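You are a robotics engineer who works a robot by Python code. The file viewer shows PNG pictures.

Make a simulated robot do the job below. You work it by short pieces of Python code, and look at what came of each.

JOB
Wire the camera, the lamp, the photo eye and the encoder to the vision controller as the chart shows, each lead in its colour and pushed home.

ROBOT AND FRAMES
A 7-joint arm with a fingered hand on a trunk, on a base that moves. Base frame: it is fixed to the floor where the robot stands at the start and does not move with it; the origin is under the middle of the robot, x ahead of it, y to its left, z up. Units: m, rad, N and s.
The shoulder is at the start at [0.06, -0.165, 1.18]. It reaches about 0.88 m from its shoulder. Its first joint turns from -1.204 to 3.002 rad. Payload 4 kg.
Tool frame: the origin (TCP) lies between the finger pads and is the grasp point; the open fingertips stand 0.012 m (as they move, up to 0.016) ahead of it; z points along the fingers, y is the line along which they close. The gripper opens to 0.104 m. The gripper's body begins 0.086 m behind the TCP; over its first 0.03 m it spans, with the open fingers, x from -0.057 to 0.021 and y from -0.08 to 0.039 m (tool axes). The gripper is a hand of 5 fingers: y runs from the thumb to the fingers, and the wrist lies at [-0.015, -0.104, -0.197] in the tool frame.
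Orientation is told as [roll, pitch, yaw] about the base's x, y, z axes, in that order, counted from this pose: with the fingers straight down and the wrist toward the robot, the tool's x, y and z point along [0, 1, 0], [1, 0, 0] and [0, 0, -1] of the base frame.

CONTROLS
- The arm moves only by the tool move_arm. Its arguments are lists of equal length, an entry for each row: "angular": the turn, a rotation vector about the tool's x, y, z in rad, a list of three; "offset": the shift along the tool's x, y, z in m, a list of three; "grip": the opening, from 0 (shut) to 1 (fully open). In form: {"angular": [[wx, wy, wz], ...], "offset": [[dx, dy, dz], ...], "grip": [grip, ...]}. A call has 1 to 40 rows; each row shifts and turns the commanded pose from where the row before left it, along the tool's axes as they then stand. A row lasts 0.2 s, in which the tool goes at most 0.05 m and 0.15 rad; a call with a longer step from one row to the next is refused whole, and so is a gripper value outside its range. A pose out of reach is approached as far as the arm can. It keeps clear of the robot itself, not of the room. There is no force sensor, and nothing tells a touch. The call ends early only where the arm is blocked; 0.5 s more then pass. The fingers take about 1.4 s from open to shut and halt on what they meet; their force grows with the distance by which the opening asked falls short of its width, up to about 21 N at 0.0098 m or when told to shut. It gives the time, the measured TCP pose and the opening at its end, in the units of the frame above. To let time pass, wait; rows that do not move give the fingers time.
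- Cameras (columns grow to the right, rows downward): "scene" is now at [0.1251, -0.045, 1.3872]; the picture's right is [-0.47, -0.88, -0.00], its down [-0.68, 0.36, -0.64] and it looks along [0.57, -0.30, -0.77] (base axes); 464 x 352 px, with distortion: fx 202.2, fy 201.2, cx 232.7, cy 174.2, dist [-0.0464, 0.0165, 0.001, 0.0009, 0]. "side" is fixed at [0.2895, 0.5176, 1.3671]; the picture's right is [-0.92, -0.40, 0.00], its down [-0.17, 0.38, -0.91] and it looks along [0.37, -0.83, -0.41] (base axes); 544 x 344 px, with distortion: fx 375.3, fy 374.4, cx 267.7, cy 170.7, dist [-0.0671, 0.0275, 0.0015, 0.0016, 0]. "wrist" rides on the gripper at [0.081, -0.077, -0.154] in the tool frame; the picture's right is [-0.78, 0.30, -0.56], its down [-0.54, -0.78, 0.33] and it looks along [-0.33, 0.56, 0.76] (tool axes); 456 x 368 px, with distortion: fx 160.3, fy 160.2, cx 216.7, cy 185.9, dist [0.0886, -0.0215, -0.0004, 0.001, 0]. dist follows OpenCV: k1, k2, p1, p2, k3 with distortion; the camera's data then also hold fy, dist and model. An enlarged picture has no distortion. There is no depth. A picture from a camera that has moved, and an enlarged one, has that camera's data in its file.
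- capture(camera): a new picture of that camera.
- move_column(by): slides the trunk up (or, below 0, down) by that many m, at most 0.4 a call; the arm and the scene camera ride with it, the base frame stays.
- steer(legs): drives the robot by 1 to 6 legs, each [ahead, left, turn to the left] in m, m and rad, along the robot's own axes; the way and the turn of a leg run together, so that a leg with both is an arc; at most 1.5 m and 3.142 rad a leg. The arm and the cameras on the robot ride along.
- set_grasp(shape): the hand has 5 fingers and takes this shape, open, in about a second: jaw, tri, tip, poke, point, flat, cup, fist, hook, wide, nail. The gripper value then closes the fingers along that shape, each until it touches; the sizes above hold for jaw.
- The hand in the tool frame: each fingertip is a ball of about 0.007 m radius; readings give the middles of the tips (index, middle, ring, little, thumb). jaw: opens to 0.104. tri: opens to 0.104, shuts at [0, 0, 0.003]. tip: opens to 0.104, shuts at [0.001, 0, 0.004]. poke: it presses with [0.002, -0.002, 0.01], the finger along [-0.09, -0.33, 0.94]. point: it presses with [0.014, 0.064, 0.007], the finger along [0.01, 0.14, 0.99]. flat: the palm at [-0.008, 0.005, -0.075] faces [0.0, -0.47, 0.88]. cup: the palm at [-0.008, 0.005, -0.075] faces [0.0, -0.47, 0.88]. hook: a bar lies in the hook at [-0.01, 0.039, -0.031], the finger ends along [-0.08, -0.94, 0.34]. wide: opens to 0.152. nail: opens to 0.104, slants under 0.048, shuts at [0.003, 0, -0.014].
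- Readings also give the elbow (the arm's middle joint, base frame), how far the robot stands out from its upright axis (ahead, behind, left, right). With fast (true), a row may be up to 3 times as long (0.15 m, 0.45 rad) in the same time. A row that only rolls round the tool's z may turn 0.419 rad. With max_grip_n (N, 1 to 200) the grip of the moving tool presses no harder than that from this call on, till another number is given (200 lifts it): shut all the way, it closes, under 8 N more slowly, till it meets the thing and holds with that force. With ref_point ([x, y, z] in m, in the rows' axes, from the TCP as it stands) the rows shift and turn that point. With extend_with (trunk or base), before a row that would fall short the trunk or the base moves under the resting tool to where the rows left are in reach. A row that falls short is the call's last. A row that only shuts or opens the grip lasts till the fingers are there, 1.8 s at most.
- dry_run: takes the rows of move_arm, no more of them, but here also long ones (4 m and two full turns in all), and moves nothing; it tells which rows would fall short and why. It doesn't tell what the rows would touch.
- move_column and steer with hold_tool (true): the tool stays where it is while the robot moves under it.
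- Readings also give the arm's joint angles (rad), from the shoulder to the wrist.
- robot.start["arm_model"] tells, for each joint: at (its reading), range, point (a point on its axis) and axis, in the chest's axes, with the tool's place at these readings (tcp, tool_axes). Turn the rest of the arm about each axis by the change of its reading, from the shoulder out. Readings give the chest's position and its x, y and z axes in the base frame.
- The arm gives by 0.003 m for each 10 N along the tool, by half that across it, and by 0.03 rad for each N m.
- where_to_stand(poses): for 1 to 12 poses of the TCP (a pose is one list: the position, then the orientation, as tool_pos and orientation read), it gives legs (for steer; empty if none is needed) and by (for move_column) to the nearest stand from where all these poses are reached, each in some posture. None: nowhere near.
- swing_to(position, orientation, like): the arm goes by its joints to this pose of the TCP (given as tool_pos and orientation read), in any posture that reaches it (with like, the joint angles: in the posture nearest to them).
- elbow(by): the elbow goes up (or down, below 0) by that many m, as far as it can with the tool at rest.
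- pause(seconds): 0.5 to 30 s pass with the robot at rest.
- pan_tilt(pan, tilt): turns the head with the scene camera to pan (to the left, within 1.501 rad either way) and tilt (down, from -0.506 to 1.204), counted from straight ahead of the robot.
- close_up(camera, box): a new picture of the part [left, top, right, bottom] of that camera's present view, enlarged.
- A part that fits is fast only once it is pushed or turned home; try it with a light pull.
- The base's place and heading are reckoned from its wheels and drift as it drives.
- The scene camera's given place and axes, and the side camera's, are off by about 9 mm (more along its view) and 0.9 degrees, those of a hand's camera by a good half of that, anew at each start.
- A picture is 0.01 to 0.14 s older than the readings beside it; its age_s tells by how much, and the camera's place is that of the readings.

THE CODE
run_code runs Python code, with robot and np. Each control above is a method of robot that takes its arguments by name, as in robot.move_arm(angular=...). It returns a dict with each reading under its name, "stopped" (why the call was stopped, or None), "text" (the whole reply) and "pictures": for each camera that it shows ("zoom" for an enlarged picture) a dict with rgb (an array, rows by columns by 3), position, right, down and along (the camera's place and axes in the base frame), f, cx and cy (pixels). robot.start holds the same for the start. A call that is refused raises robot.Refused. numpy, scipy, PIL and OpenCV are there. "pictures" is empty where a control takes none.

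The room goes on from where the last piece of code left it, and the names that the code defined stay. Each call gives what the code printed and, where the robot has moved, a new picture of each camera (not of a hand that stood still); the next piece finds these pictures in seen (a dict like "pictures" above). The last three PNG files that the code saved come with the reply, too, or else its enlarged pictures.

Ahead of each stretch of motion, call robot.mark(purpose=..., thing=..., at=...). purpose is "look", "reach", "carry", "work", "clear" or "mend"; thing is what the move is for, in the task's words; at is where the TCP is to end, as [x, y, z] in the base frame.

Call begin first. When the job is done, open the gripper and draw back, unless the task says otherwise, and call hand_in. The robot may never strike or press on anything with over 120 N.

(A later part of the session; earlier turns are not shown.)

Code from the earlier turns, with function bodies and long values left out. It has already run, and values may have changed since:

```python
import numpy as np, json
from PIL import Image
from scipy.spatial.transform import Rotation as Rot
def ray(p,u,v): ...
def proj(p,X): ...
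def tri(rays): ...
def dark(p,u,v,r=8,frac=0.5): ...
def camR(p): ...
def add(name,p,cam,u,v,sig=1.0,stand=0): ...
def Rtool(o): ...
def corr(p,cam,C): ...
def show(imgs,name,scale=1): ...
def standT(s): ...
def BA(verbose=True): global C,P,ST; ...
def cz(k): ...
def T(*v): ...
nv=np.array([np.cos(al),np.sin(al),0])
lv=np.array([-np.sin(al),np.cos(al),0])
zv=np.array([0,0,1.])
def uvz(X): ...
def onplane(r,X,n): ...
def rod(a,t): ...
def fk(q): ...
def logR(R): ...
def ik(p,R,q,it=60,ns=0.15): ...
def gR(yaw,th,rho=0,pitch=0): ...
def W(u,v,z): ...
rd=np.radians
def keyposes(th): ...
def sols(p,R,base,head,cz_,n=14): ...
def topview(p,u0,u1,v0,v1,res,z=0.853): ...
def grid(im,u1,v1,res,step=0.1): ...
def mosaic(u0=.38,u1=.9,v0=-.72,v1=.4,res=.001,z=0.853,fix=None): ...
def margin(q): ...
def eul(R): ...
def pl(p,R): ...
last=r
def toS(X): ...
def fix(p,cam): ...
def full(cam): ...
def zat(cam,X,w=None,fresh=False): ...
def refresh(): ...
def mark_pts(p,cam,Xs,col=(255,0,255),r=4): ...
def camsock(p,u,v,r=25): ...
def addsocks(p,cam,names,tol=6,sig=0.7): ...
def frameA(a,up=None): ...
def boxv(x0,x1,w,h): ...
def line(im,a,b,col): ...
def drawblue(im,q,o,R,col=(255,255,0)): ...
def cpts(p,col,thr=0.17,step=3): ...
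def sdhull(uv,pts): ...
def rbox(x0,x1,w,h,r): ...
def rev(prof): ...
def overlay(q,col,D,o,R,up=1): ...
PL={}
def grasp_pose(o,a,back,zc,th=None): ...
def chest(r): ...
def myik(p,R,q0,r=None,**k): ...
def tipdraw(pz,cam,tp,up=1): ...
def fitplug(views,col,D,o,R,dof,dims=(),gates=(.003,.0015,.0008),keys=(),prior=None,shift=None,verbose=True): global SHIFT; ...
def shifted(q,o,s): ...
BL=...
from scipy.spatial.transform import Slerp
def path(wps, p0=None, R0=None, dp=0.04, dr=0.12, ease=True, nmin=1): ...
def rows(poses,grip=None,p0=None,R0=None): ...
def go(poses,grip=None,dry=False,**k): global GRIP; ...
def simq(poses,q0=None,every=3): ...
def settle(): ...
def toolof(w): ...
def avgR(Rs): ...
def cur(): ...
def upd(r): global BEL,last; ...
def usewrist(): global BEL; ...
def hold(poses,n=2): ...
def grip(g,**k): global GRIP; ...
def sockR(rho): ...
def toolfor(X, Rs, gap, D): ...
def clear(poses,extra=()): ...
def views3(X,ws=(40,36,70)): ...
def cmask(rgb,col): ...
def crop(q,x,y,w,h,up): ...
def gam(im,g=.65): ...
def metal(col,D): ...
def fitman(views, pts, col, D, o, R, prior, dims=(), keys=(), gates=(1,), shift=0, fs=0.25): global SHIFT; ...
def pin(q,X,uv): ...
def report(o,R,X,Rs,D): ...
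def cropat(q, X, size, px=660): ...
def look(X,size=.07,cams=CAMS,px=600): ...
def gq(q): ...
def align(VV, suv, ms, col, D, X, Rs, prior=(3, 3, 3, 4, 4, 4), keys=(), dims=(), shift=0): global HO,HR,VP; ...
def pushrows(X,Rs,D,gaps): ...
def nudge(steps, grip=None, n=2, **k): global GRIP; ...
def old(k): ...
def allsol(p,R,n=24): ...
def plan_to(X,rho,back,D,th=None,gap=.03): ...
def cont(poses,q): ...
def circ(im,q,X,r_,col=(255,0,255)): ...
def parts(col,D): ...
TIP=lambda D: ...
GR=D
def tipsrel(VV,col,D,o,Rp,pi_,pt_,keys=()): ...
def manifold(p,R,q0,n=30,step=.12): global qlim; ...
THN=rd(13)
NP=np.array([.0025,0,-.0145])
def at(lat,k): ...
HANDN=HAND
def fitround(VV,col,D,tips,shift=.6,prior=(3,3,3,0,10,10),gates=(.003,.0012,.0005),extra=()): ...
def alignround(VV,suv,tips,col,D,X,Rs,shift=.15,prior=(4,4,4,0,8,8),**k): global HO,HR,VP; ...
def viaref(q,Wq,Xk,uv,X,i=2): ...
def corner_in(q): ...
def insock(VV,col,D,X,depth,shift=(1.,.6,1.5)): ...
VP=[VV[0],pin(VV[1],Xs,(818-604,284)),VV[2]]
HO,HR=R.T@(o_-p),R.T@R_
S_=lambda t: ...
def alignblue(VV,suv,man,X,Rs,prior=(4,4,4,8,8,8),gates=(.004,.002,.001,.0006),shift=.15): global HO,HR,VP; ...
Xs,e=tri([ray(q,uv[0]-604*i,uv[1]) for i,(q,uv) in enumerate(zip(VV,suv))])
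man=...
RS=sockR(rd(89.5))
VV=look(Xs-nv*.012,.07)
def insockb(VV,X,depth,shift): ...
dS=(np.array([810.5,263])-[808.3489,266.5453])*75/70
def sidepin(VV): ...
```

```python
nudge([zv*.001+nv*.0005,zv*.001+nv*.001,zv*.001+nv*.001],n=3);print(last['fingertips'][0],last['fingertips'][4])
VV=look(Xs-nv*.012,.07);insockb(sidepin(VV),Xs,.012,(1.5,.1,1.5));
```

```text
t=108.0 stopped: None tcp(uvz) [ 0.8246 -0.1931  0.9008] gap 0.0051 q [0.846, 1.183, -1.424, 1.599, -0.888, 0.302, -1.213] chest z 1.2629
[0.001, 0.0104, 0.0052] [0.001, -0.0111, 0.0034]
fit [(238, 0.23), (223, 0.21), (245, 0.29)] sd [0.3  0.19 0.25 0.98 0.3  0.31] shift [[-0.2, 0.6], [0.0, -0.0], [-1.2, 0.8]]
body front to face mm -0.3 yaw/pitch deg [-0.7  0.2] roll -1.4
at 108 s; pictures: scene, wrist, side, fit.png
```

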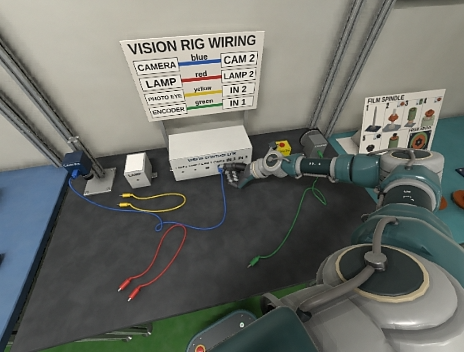

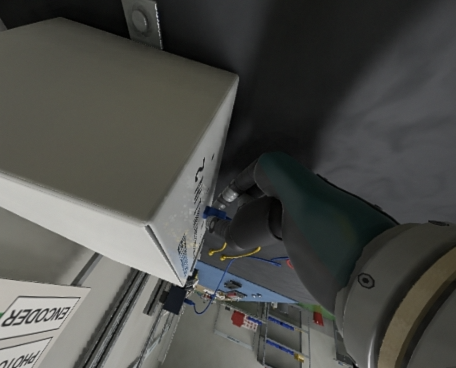

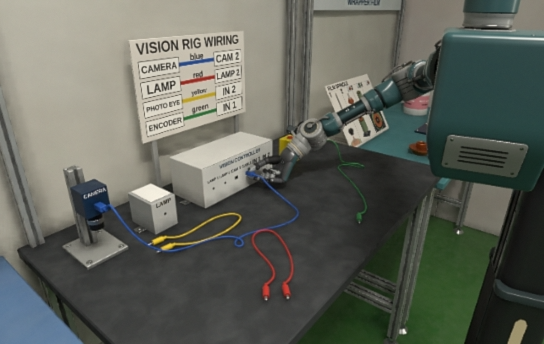

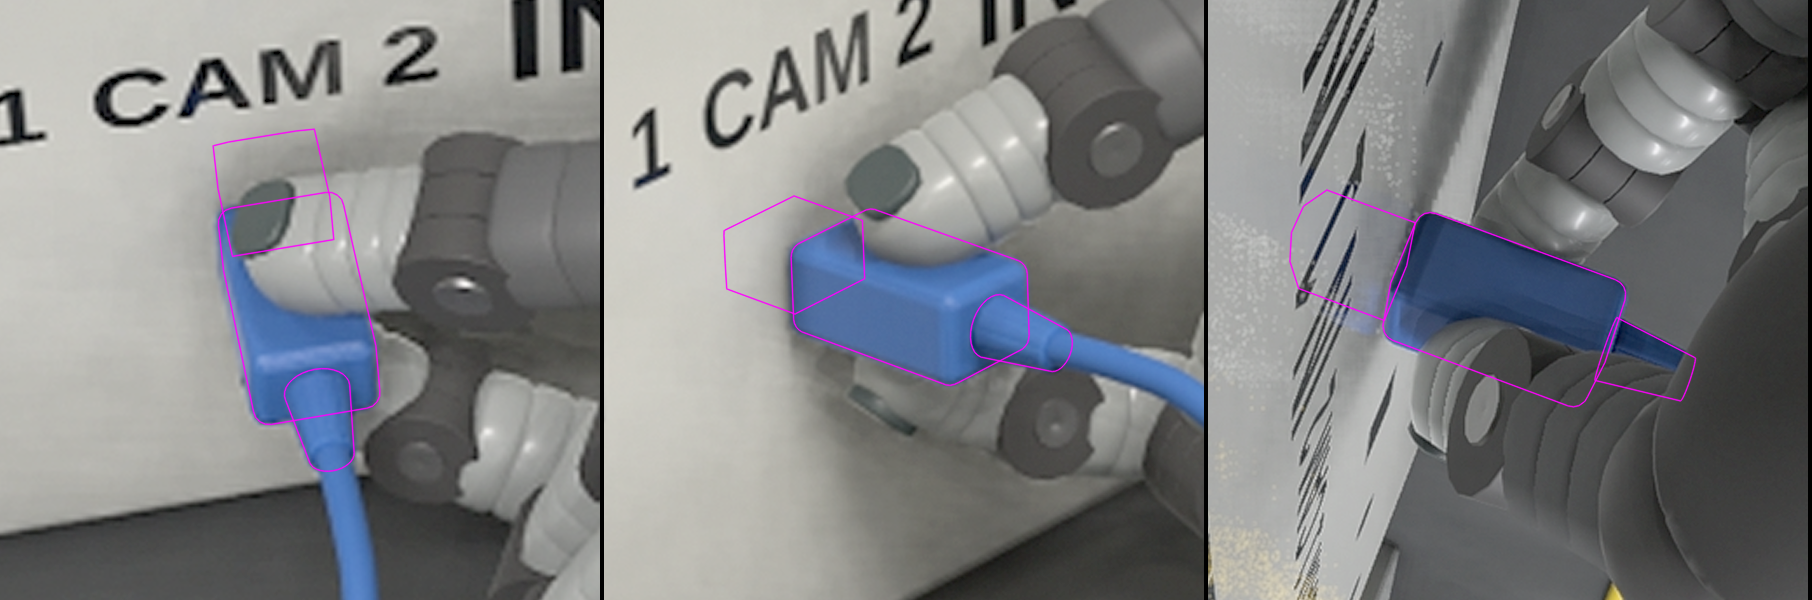

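```python
nudge([-nv*.004-zv*.0015,-nv*.004-zv*.0015,-nv*.0025])
VV=look(Xs-nv*.012,.07);insockb(sidepin(VV),Xs,.013,(1.5,.1,1.5));
M=mosaic(fix=fix);Image.fromarray(M).save('top.png')
```

```text
t=109.5 stopped: None tcp(uvz) [ 0.8219 -0.1928  0.8998] gap 0.0055 q [0.838, 1.196, -1.426, 1.627, -0.895, 0.271, -1.211] chest z 1.2641
fit [(232, 0.26), (222, 0.21), (243, 0.26)] sd [0.29 0.19 0.25 0.98 0.3  0.3 ] shift [[-0.1, 0.8], [0.0, -0.0], [-0.4, 1.5]]
body front to face mm -0.2 yaw/pitch deg [-0.8 -1.7] roll -1.2
at 109 s; pictures: scene, wrist, side, fit.png, top.png
```

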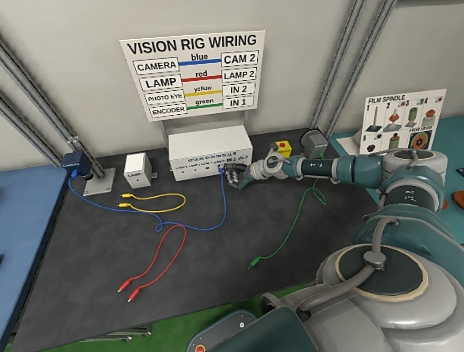

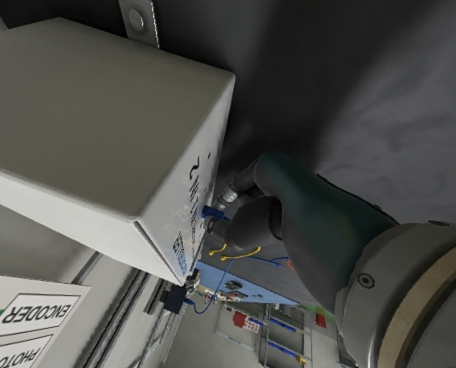

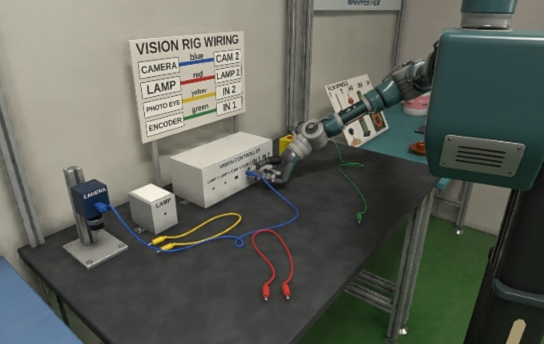

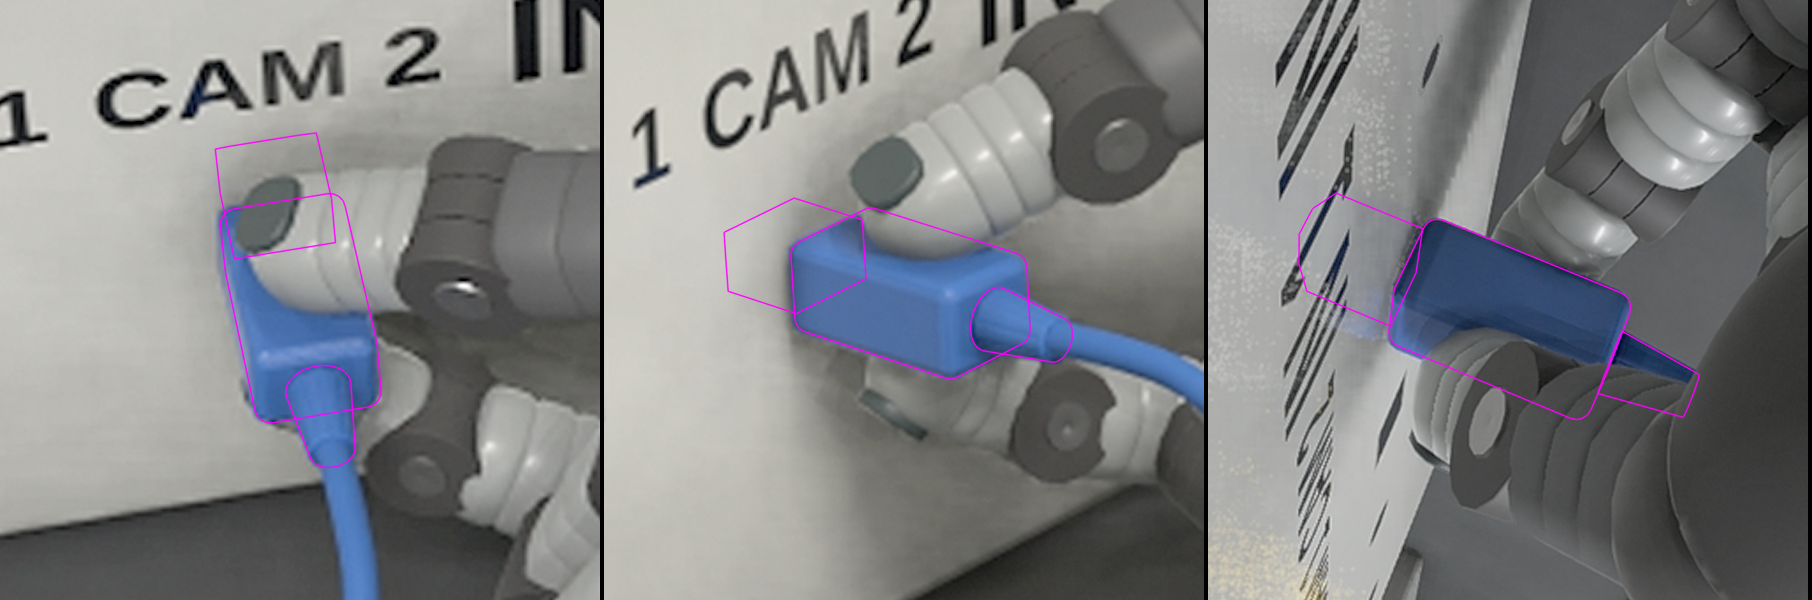

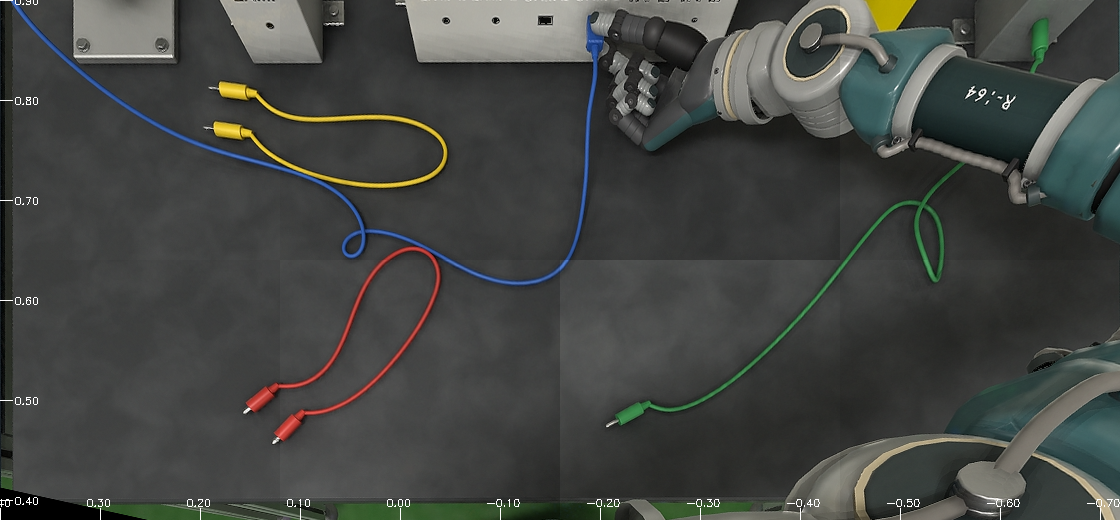

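```python
VG=look(W(.485,-.228,.858),.07,cams=['scene','side'])
o,Rp,_=fitman(VG,[cpts(q,'green') for q in VG],'green',GR,*PL['g1'],[4,4,1,0,1,8],gates=(.006,.003,.0015,.0006),shift=.7)
PL['g1']=(o,Rp);print(uvz(o),np.degrees(np.arctan2(Rp[1,0],Rp[0,0])));show([overlay(shifted(q,o,s),'green',GR,o,Rp) for q,s in zip(VG,SHIFT)],'a.png')
def nailpose(o,Rp,back=.0165,th=None):
    a=Rp[:,0]*[1,1,0];a/=np.linalg.norm(a);Rg=gR(np.arctan2(a[1],a[0]),THN if th is None else th)
    return o-a*back-Rg@NP,Rg,a
THN=rd(15)
pg,Rg,a=nailpose(o,Rp)
p,R=cur();wd=[(p-lv*.03-nv*.003+zv*.003,R),(p-lv*.06-nv*.05+zv*.025,R),(W(.68,-.27,.94),R)]
fake=dict(last);fake['chest position']=list(np.array(last['chest position'])+[0,0,.085]);c,A=chest(fake)
q1,_,_=cont(path(wd),np.array(last['joint angles']));print(q1.round(2))
for ph in(pg+[0,0,.06]+nv*.02,pg+[0,0,.07]+nv*.04):
    qh_,e,ps=myik(ph,Rg,[.44,1.48,-1.67,2.27,-.53,-.5,1.89],r=fake);print(qh_.round(2),e,uvz(ps[3]))
    poses=[]
    for t in np.linspace(0,1,21):
        p_,R_,_,_=fk(q1+(qh_-q1)*t);poses.append((A@p_+c,A@R_))
    U=np.array([uvz(x[0]) for x in poses]);print(U[::4].round(2));clear(poses)
```

```text
fit [(301, 0.22), (238, 0.23)] sd [0.7  0.47 0.69 0.47 0.29] shift [[0.4, 0.4], [-0.7, -0.1]]
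[ 0.4792 -0.2167  0.8581] 103.60241898106835
[ 0.41  1.65 -1.26  2.04  0.21  0.21 -2.36]
[ 0.19  1.48 -1.36  2.32 -0.4  -0.5   1.8 ] 5.551115123125783e-17 [ 0.4122 -0.5765  1.3009]
[[ 0.68 -0.27  1.02]
 [ 0.66 -0.28  0.98]
 [ 0.63 -0.29  0.93]
 [ 0.58 -0.29  0.91]
 [ 0.53 -0.27  0.9 ]
 [ 0.51 -0.23  0.9 ]]
{'table': (0.033, 16, 11)}
[ 0.26  1.5  -1.35  2.31 -0.27 -0.47  1.71] 1.1102230246251565e-16 [ 0.4146 -0.5767  1.3071]
[[ 0.68 -0.27  1.02]
 [ 0.67 -0.28  0.98]
 [ 0.64 -0.29  0.94]
 [ 0.6  -0.28  0.92]
 [ 0.55 -0.26  0.91]
 [ 0.53 -0.23  0.91]]
{}
at 109 s; pictures: a.png
```

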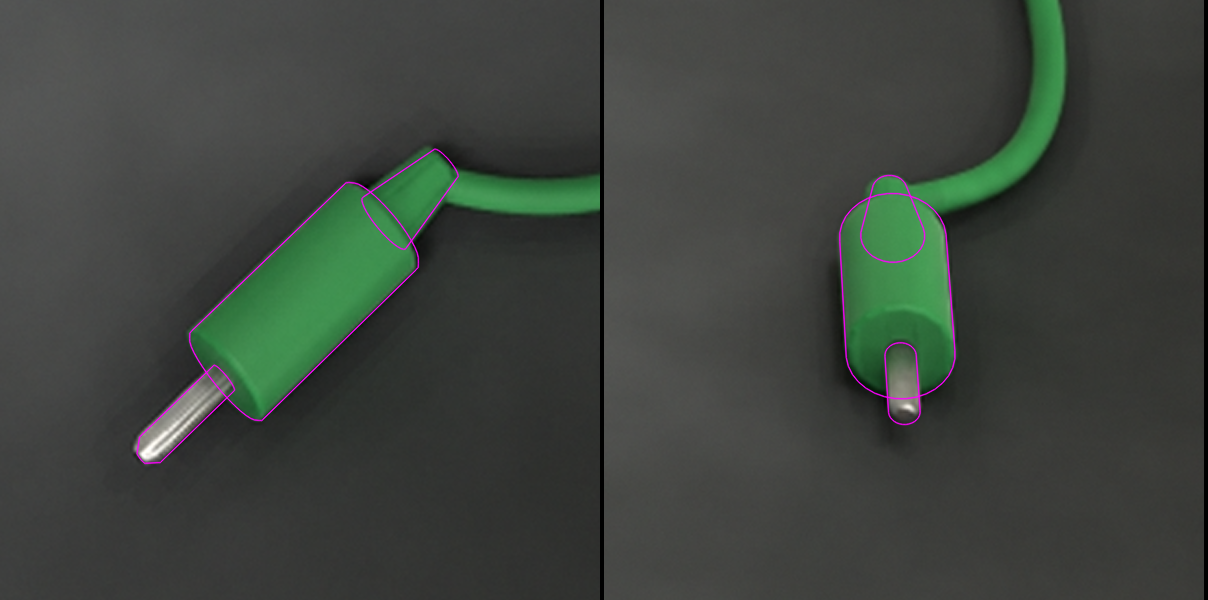

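```python
robot.mark(purpose='clear',thing='blue lead plug at CAM 2',at=[float(x) for x in wd[-1][0]+zv*.085])
p,R=cur();go([(p,R)]+path(wd),grip=.2)
upd(robot.move_column(by=.085))
robot.mark(purpose='reach',thing='second green lead plug',at=[float(x) for x in pg])
ph=pg+[0,0,.075]+nv*.04
qh_,e,ps=myik(ph,Rg,[.26,1.5,-1.35,2.31,-.27,-.47,1.71])
upd(robot.swing_to(position=[float(x) for x in ph],orientation=eul(Rg),like=[float(x) for x in qh_]))
upd(robot.set_grasp(shape='nail'));GRIP=1.0
go(hold(path([(pg+[0,0,.045]+nv*.01,Rg),(pg+[0,0,.019],Rg)],nmin=7),2),grip=.2);print(last['fingertips'])
def hoverlook(col,D,o,Rp,a,gap=.021):
    p,R=cur();VV=look(o-a*.014+zv*.008,.075);ims=[]
    for q in VV:
        im=overlay(gq(q),col,D,o,Rp);circ(im,q,p+R@(NP+[0,gap/2+.007,0]),.0068);circ(im,q,p+R@(NP-[0,gap/2+.0075,0]),.0078);ims.append(im)
    show(ims,'a.png');return VV
VV=hoverlook('green',GR,o,Rp,a)
show([gam(q['rgb']) for q in look(Xs-nv*.012,.07,cams=['scene','side'])],'b.png')
```

```text
t=112.3 stopped: None tcp(uvz) [ 0.6776 -0.2688  0.942 ] gap 0.0209 q [0.428, 1.653, -1.264, 2.054, 0.164, 0.192, -2.318] chest z 1.2635
   err mm [-2.   1.8  2. ] rad [ 0.0005  0.0017 -0.0003]
t=113.9 stopped: None tcp(uvz) [ 0.678  -0.2692  1.0267] gap 0.0209 q [0.49, 1.656, -1.319, 2.058, 0.115, 0.192, -2.269] chest z 1.3468
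t=119.5 stopped: None tcp(uvz) [ 0.5258 -0.2311  0.919 ] gap 0.0209 q [0.297, 1.506, -1.37, 2.337, -0.218, -0.49, 1.669] chest z 1.346
t=120.4 stopped: None tcp(uvz) [ 0.5258 -0.231   0.9191] gap 0.0988 q [0.297, 1.506, -1.37, 2.339, -0.218, -0.49, 1.669] chest z 1.346
t=122.6 stopped: None tcp(uvz) [ 0.4866 -0.2307  0.8632] gap 0.0212 q [0.148, 1.389, -1.405, 2.227, -0.543, -0.527, 1.878] chest z 1.346
   err mm [ 0.1 -0.8  0.7] rad [ 0.0044  0.0048 -0.0001]
[[0.0028, 0.0165, -0.0141], [-0.0092, -0.0045, -0.048], [-0.0247, -0.0074, -0.0559], [-0.0359, -0.0086, -0.062], [0.002, -0.0176, -0.0156]]
at 123 s; pictures: scene, wrist, side, a.png, b.png
```

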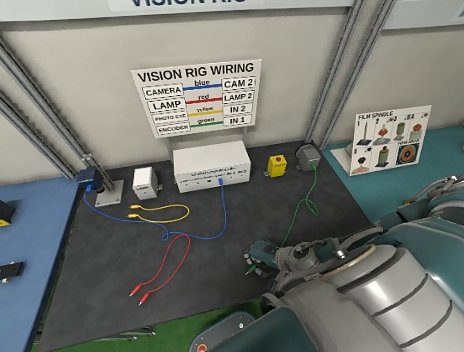

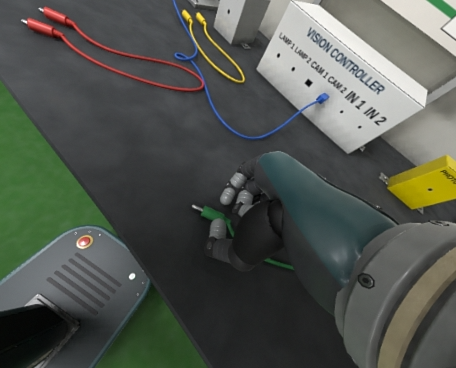

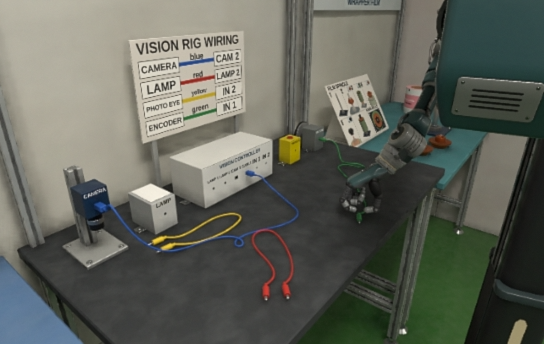

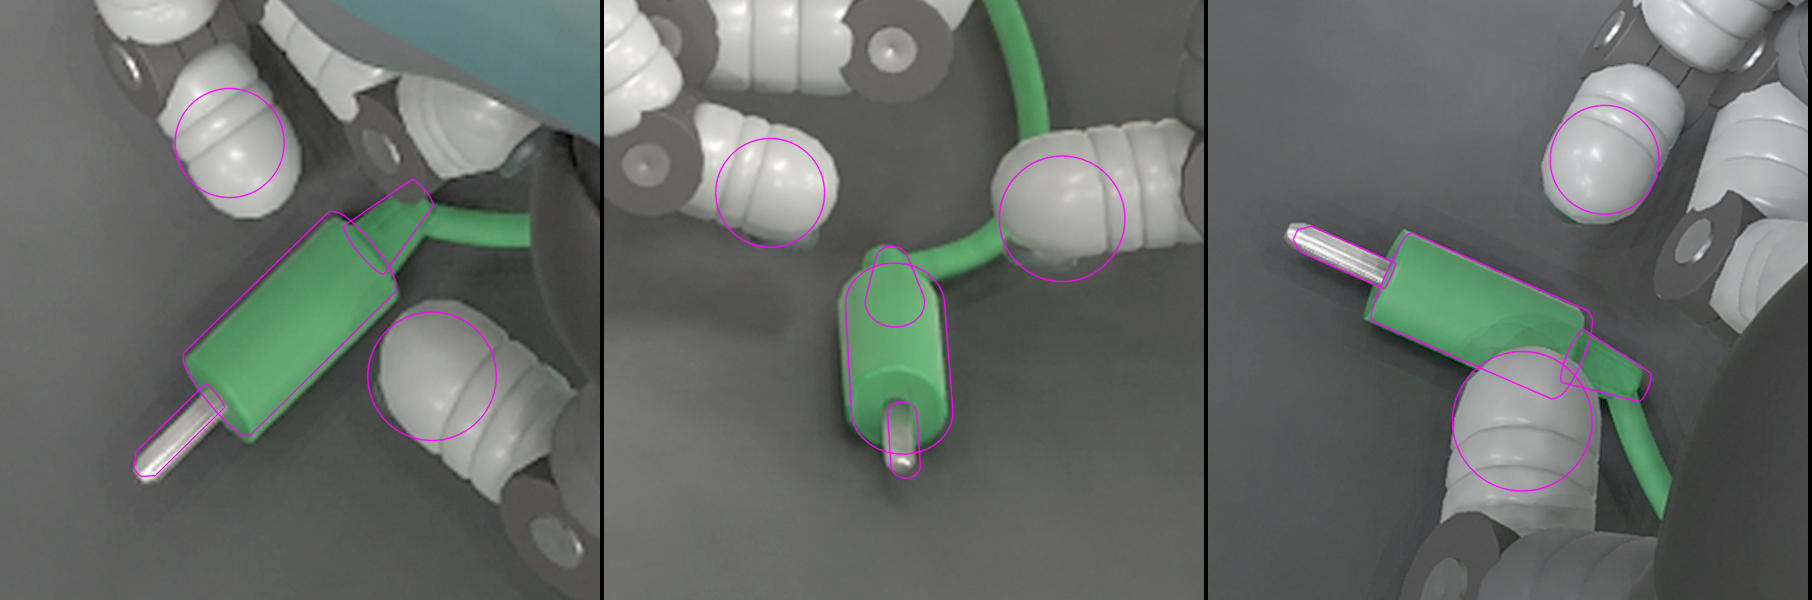

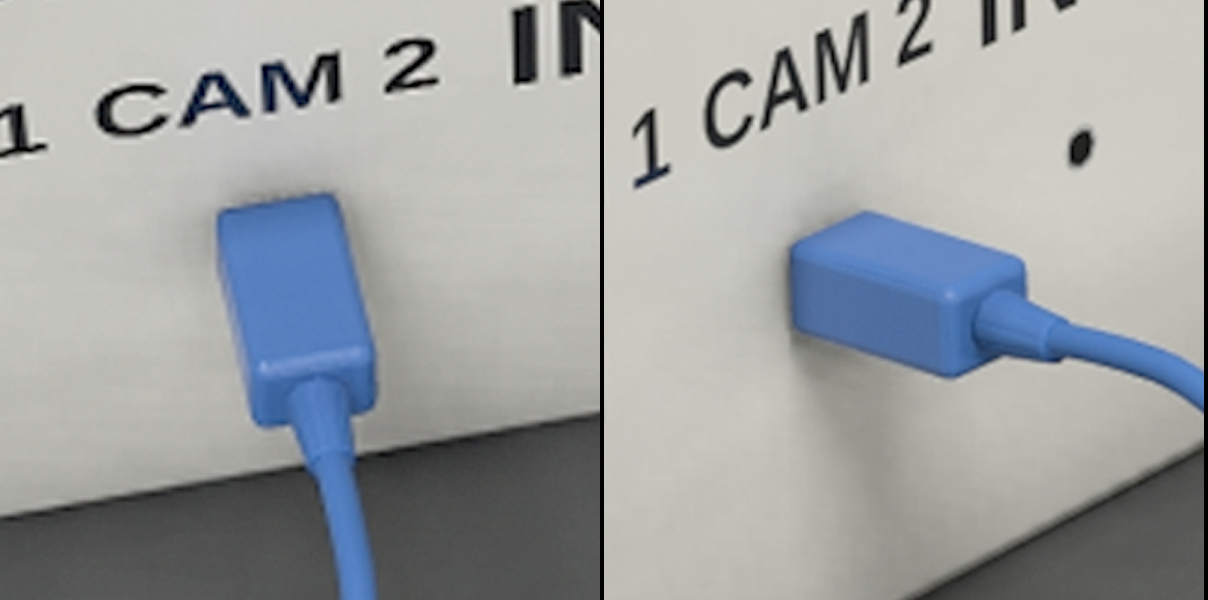

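```python
def nailgrab(col,D,o,Rp,pi_,pt_,back=.0165,lat=0.,thing='',to=None,press=.0015):
    global HO,HR
    o,Rp,(Xi,Xt)=tipsrel(VV,col,D,o,Rp,pi_,pt_)
    a=Rp[:,0]*[1,1,0];a/=np.linalg.norm(a);yv=np.cross(-zv,a)
    hz=(o[2]-D['r'])+.0075-press           # index centre when its nail stands on the table, less a slight press
    d=o-a*back+yv*lat-(Xi+Xt)/2;d[2]=hz-Xi[2];print('move',uvz(d)*1e3)
    h=d*[1,1,0];v=d*[0,0,1]
    nudge([h*.5+v*.3,h*.3+v*.3,h*.2+v*.22,v*.18],n=1)
    grip(0.0,max_grip_n=5)
    p,R=cur();HO,HR=R.T@(o+yv*lat-p),R.T@Rp
    robot.mark(purpose='carry',thing=thing,at=[float(x) for x in to])
    nudge([zv*.006,zv*.008,zv*.008],n=1);print(last['fingertips'][0],last['fingertips'][4])
    p,R=cur();V=look(p+R@NP+a*.006,.065);show([gam(q['rgb']) for q in V],'a.png');return V
VV=nailgrab('green',GR,o,Rp,[(246,165),(784,183),(1598,166)],[(443,364),(1055,194),(1530,416)],thing='second green lead plug to IN 1',to=toS(P['I1'])-nv*.014)
```

```text
fit [(264, 0.19), (196, 0.28), (240, 0.24)] sd [0.38 0.29 0.54 0.45 0.26] shift [[0.7, 0.2], [-1.0, -0.1], [-0.4, 0.1]]
tip in plug frame mm [-17.5 -15.2  21. ] [0.4 0.2 0.4]
tip in plug frame mm [-19.4  17.5  21.8] [0.3 0.1 0.3]
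move [  0.3565   1.7303 -21.5635]
t=123.7 stopped: None tcp(uvz) [ 0.486  -0.2289  0.8428] gap 0.0214 q [0.131, 1.337, -1.4, 2.164, -0.574, -0.517, 1.895] chest z 1.3473
t=124.4 stopped: None tcp(uvz) [ 0.486  -0.2285  0.8428] gap 0.0125 q [0.131, 1.337, -1.4, 2.164, -0.576, -0.518, 1.895] chest z 1.3471
   tips [0.0041, 0.0109, -0.0141] [0.003, -0.0137, -0.0165]
t=125.4 stopped: None tcp(uvz) [ 0.4859 -0.2287  0.8621] gap 0.0086 q [0.138, 1.381, -1.396, 2.229, -0.534, -0.536, 1.866] chest z 1.3463
[0.0036, 0.0106, -0.014] [0.0033, -0.0132, -0.0153]
at 125 s; pictures: scene, wrist, side, a.png
```

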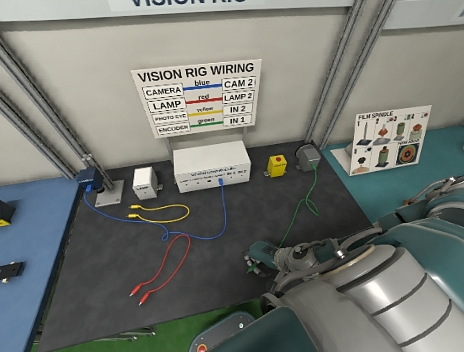

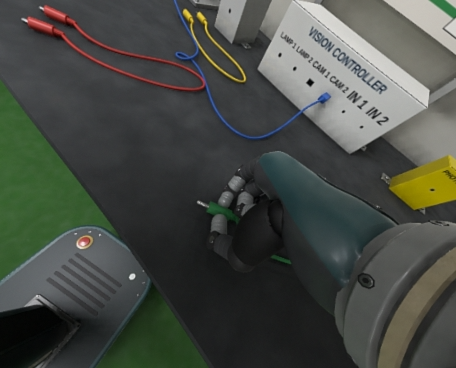

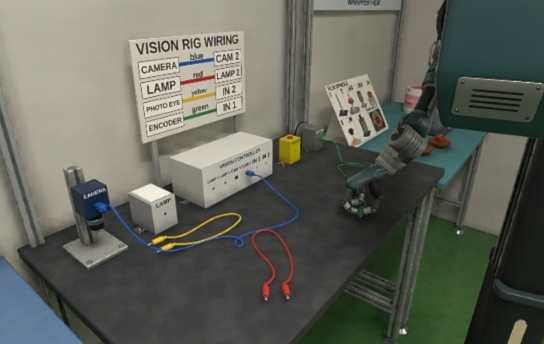

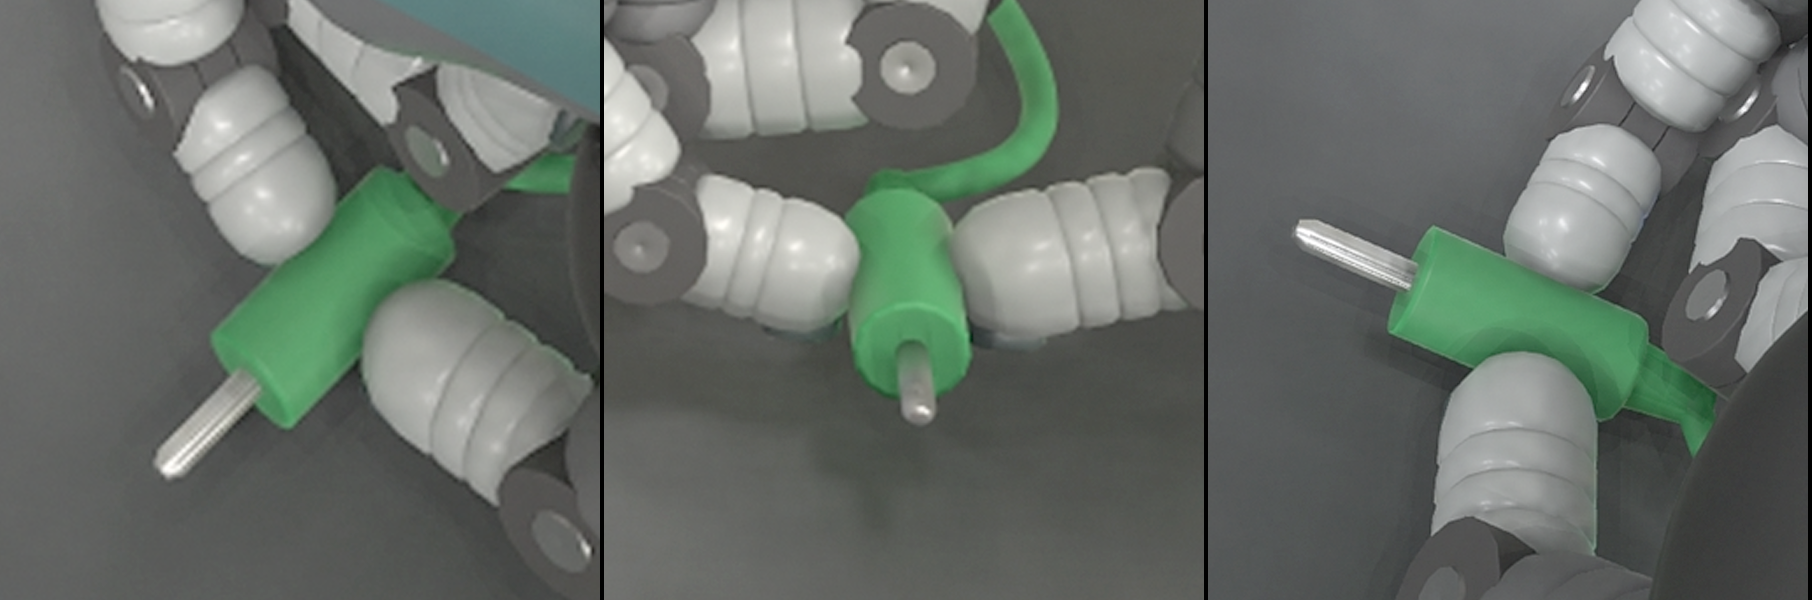

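```python
HAND=HANDN
o,Rp,HO,HR=fitround(VV,'green',GR,[(166,468),(920,410),(1298,229)])
p,R=cur();Xc=toS(P['I1']);RS=sockR(rd(40));pe_,Re_=toolfor(Xc,RS,.032,GR)
sl=Slerp([0,1],Rot.from_matrix([R,Re_]));S_=lambda t:sl(t).as_matrix()
ps_=hold(path([(W(.53,-.25,.895),S_(.15)),(W(.66,-.265,.91),S_(.7)),(pe_,Re_)],dp=.035,dr=.12))
ex=[toolfor(Xc,RS,g,GR) for g in(.005,-.015)]
clear(ps_+ex,extra=['C2']);r=go(ps_+ex+[toolfor(Xc,RS,-.026,GR)],dry=True)
def standoff(Xc,size=.10,c=.03):
    VV=look(Xc-nv*c,size);show([gam(q['rgb']) for q in VV],'a.png');print('socket predicted',[(proj(q,Xc)[0]+[604*i,0]).round(1) for i,q in enumerate(VV)]);return VV
if 'every row' in r['text']:
    go(ps_,max_grip_n=12);VV=standoff(Xc)
```

```text
fit [(223, 0.19), (137, 0.26), (301, 0.16)] sd [0.42 0.34 0.53 0.4  0.2 ] shift [[0.8, 0.1], [-1.0, -0.3], [-0.7, 0.2]]
in hand [ 0.018  -0.0017 -0.0098] axis [ 0.9639 -0.013   0.2658] theta 15.4 yaw -0.7
{'table': (0.019, 18, 7), 'ctl': (0.006, 22, 13), 'plug C2': (0.019, 21, 10)}
every row is in reach
fingertips at the last pose, as now bent (base frame): [[0.748, -0.448, 0.894], [0.725, -0.454, 0.929], [0.707, -0.45, 0.933], [0.695, -0.448, 0.936], [0.753, -0.432, 0.909]]
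t=129.8 stopped: None tcp(uvz) [ 0.7818 -0.2271  0.8879] gap 0.0069 q [0.627, 0.988, -1.042, 1.679, 0.908, -1.176, 2.674] chest z 1.344
   err mm [ 2.2 -0.5 -0.3] rad [-0.0022 -0.0007 -0.005 ]
socket predicted [array([262.3, 161.5]), array([766.8, 254.3]), array([1338.9,  226.7])]
at 130 s; pictures: scene, wrist, side, fit.png, a.png
```

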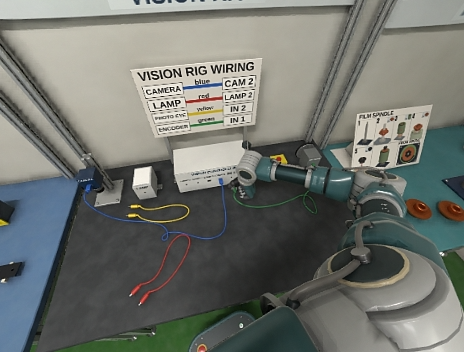

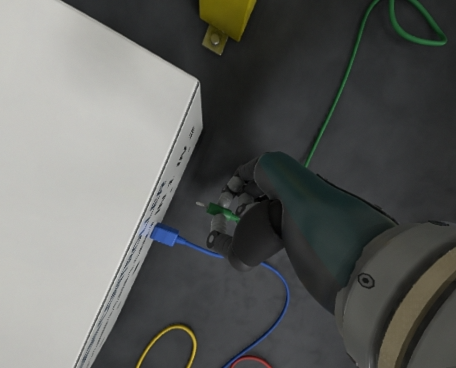

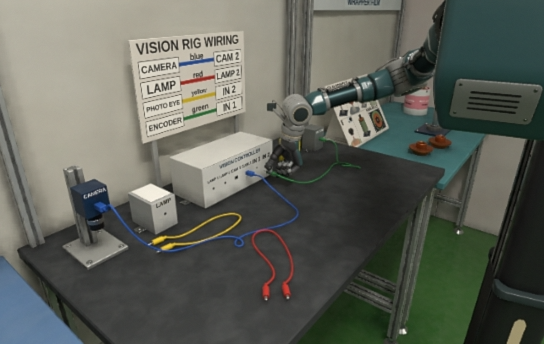

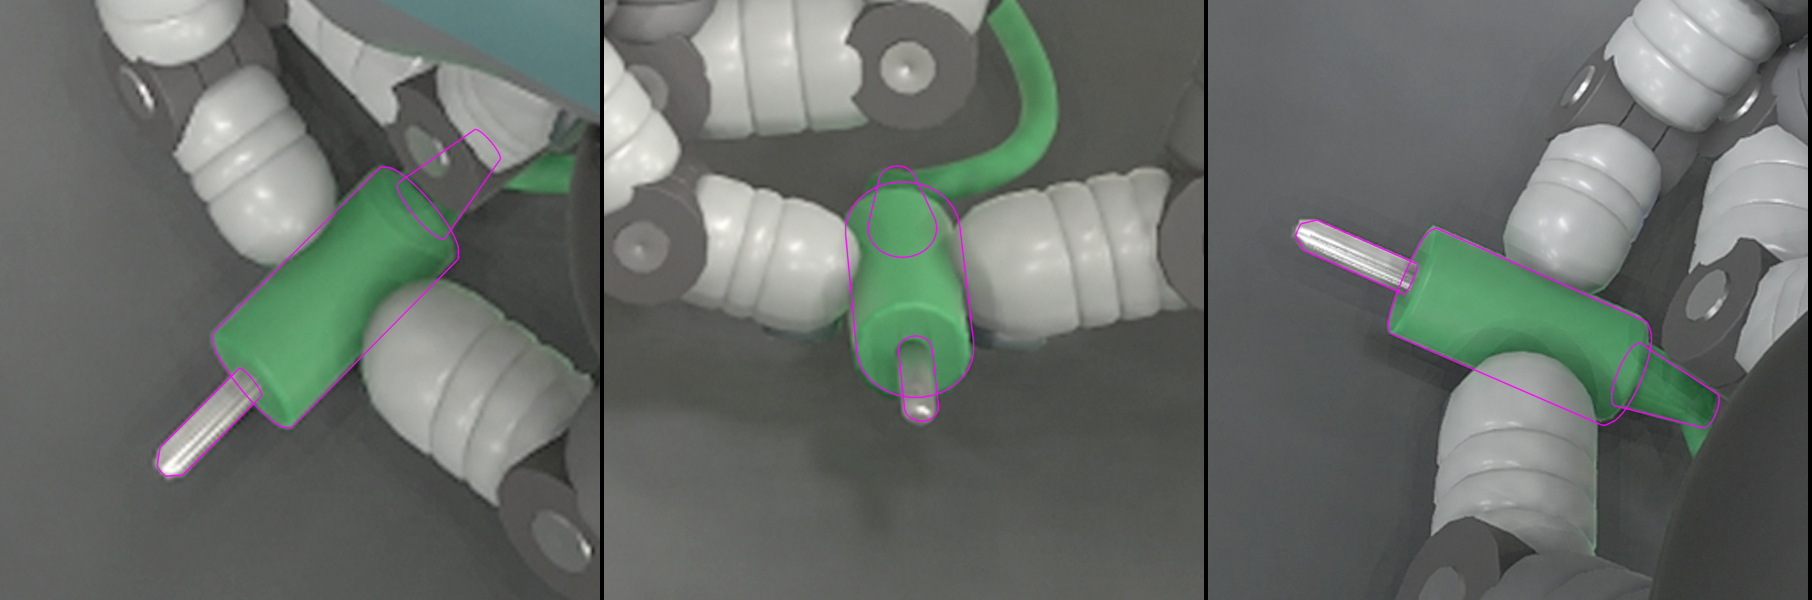

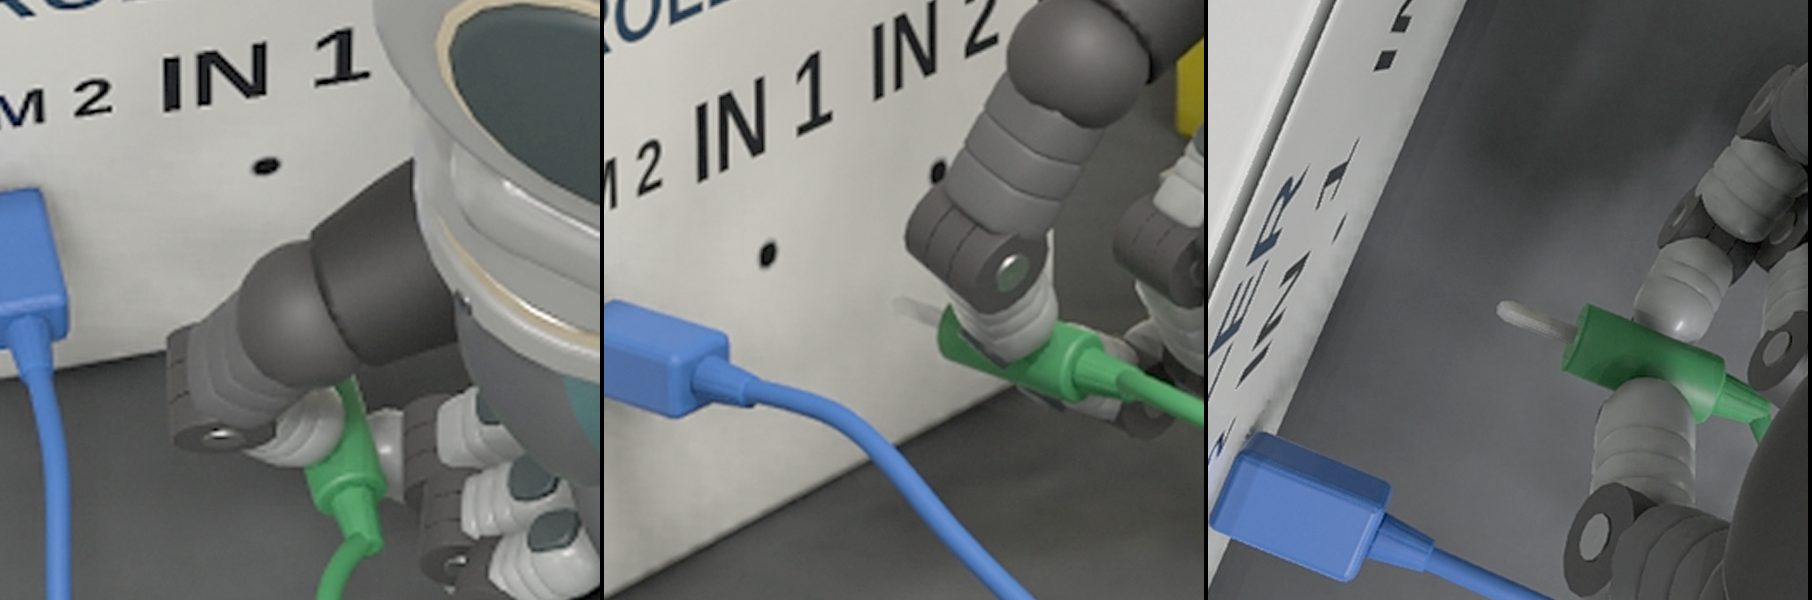

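```python
def socketfix(VV,suv):
    X,e=tri([ray(q,uv[0]-604*i,uv[1]) for i,(q,uv) in enumerate(zip(VV,suv)) if uv is not None]);print('socket',uvz(X),np.round(np.array(e)*1e3,1));return X
suv=[(265,166),(768,254),(1341,228)];Xs=socketfix(VV,suv)
o,Rp=alignround(VV,suv,[None,(895,300),(1499,308)],'green',GR,Xs,RS,gates=(.004,.002,.001,.0005))
Xk,e=tri([ray(VP[0],38,367),ray(VP[1],752-604,393),ray(VP[2],1430-1208,556)]);print('ref',uvz(Xk-Xs),e);refd=np.array([1430-1208,556])-proj(VP[2],Xk)[0]
go(hold(path([toolfor(Xs,RS,.017,GR),toolfor(Xs,RS,.004,GR)],dp=.014,dr=.06)))
VV=standoff(Xs,.08,.016);W2=look(Xk,.04,cams=['wrist'])[0];show([gam(W2['rgb'])],'b.png');print(refd)
```

```text
socket [ 0.8389 -0.2352  0.9   ] [0.5 0.3 0.2]
fit [(114, 0.24), (146, 0.21), (176, 0.29)] sd [0.13 0.17 0.15 0.27 0.3 ] shift [[0.0, 0.1], [0.0, -0.0], [-0.1, 0.0]]
in hand [ 0.0178 -0.0027 -0.0092] axis [ 0.9659 -0.0658  0.2503] theta 14.5 yaw -3.8
tip rel. socket (along,left,up) mm [-29.37   1.64   0.52] axis yaw/pitch deg [1.5 2.7] rot err [-0.1 -2.7  1.5]
ref [-0.0355  0.0458  0.0016] [0.0007671892564403438, 0.0006089965155462832, 0.00038173825452865847]
t=131.7 stopped: None tcp(uvz) [ 0.8066 -0.2269  0.8903] gap 0.0069 q [0.693, 0.932, -1.049, 1.553, 0.983, -1.211, 2.606] chest z 1.3455
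   err mm [0.1 1.1 1.5] rad [ 0.0036  0.0003 -0.0002]
socket predicted [array([274.8, 207.5]), array([812.5, 269.5]), array([1395.9,  256.5])]
[1.4164 1.7553]
at 132 s; pictures: scene, wrist, side, fit.png, a.png, b.png
```

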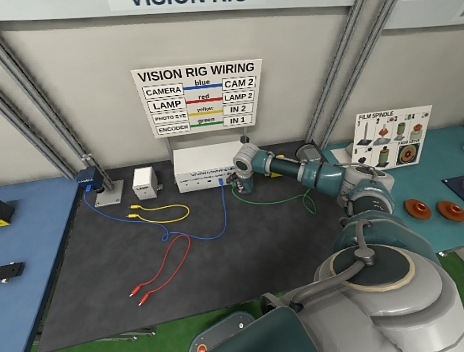

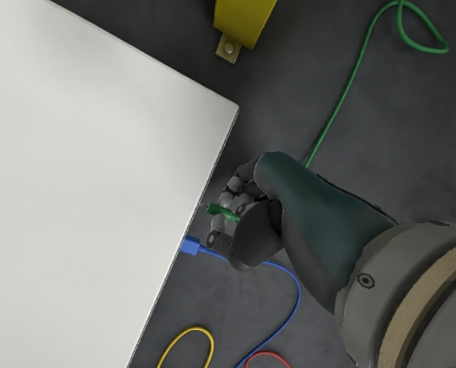

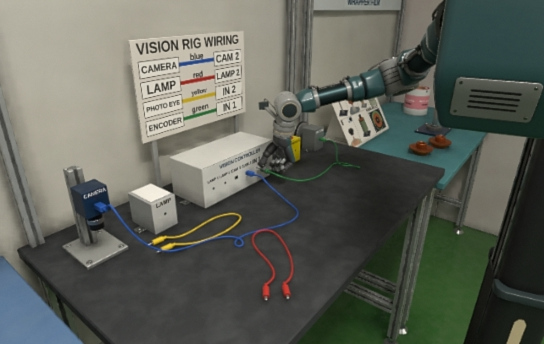

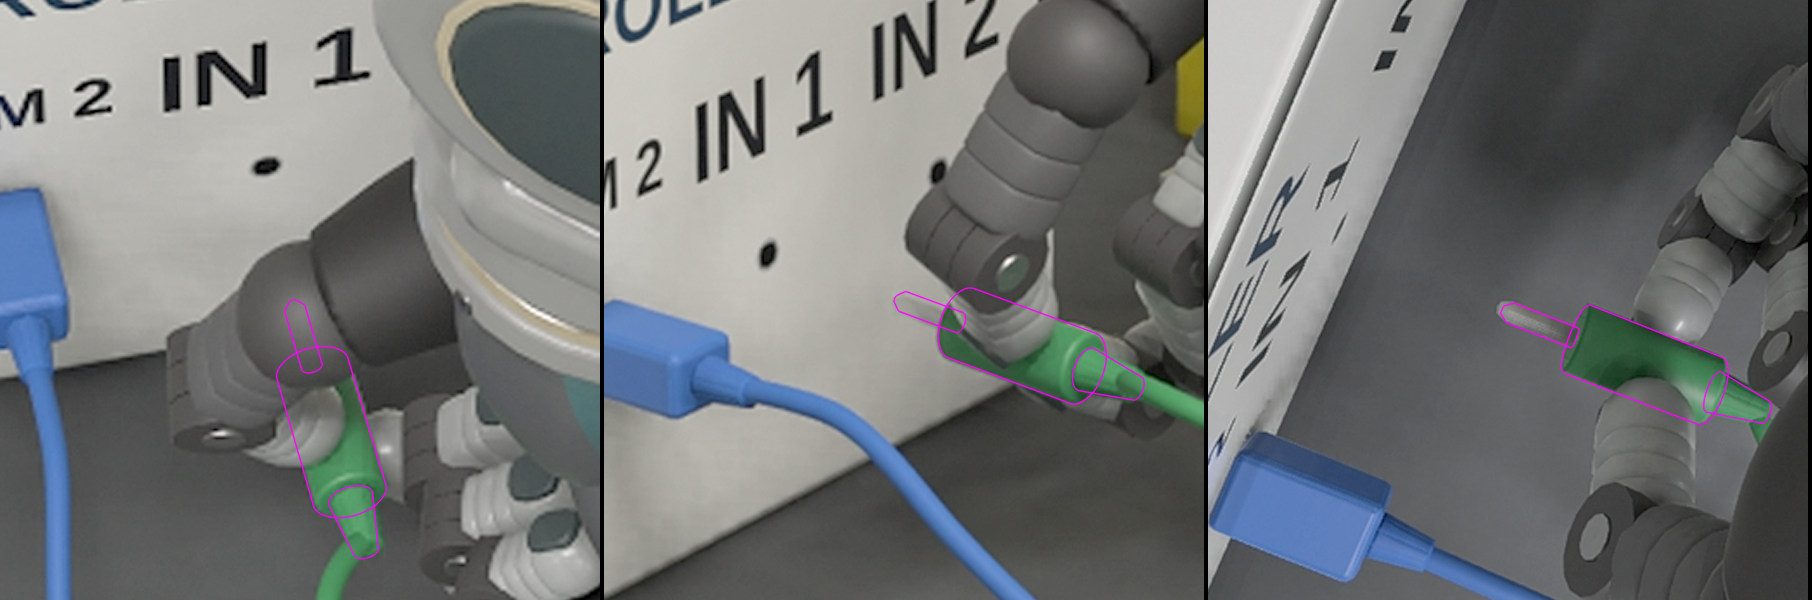

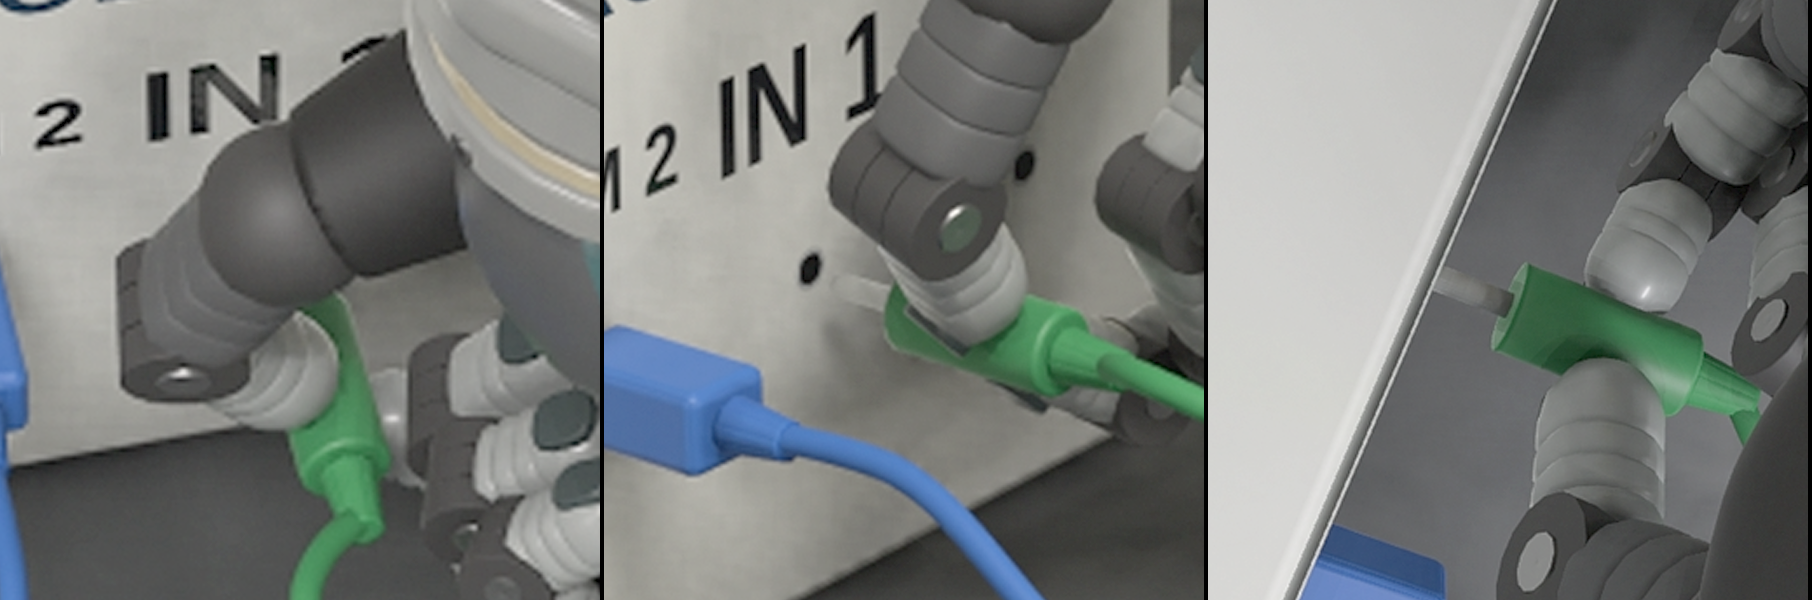

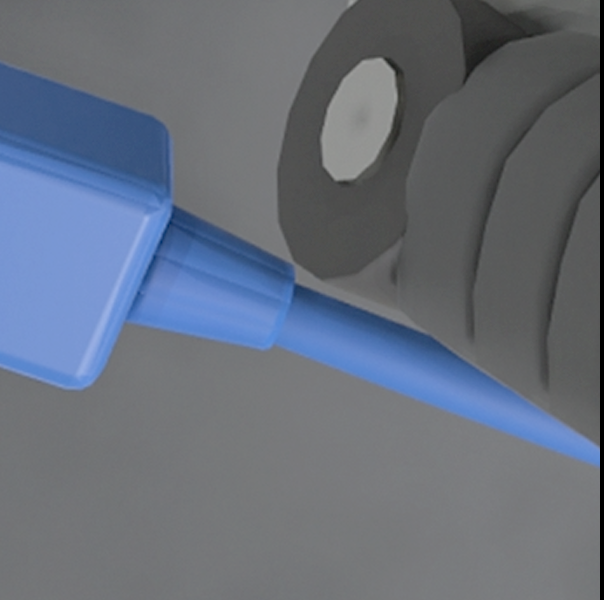

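```python
uvw=viaref(VV[2],W2,Xk,(284-3.5,307-4.4),Xs);print(uvw)
o,Rp=alignround(VV,[(275,211.4),(810.5,270),uvw],[None,(832,282),None],'green',GR,Xs,RS,shift=.25,prior=(3,3,3,0,3,3),gates=(.004,.002,.001,.0005))
```

```text
[1386.2961  257.7809]
fit [(154, 0.25), (177, 0.3), (180, 0.26)] sd [0.2  0.25 0.21 0.27 0.35] shift [[-0.1, 0.1], [-0.1, -0.1], [0.1, -0.1]]
in hand [ 0.0167 -0.0013 -0.0089] axis [ 0.961  -0.0736  0.2666] theta 15.5 yaw -4.2
tip rel. socket (along,left,up) mm [-5.21  0.67  0.11] axis yaw/pitch deg [ 1.  -0.5] rot err [0.2 0.5 1. ]
at 132 s; pictures: fit.png
```

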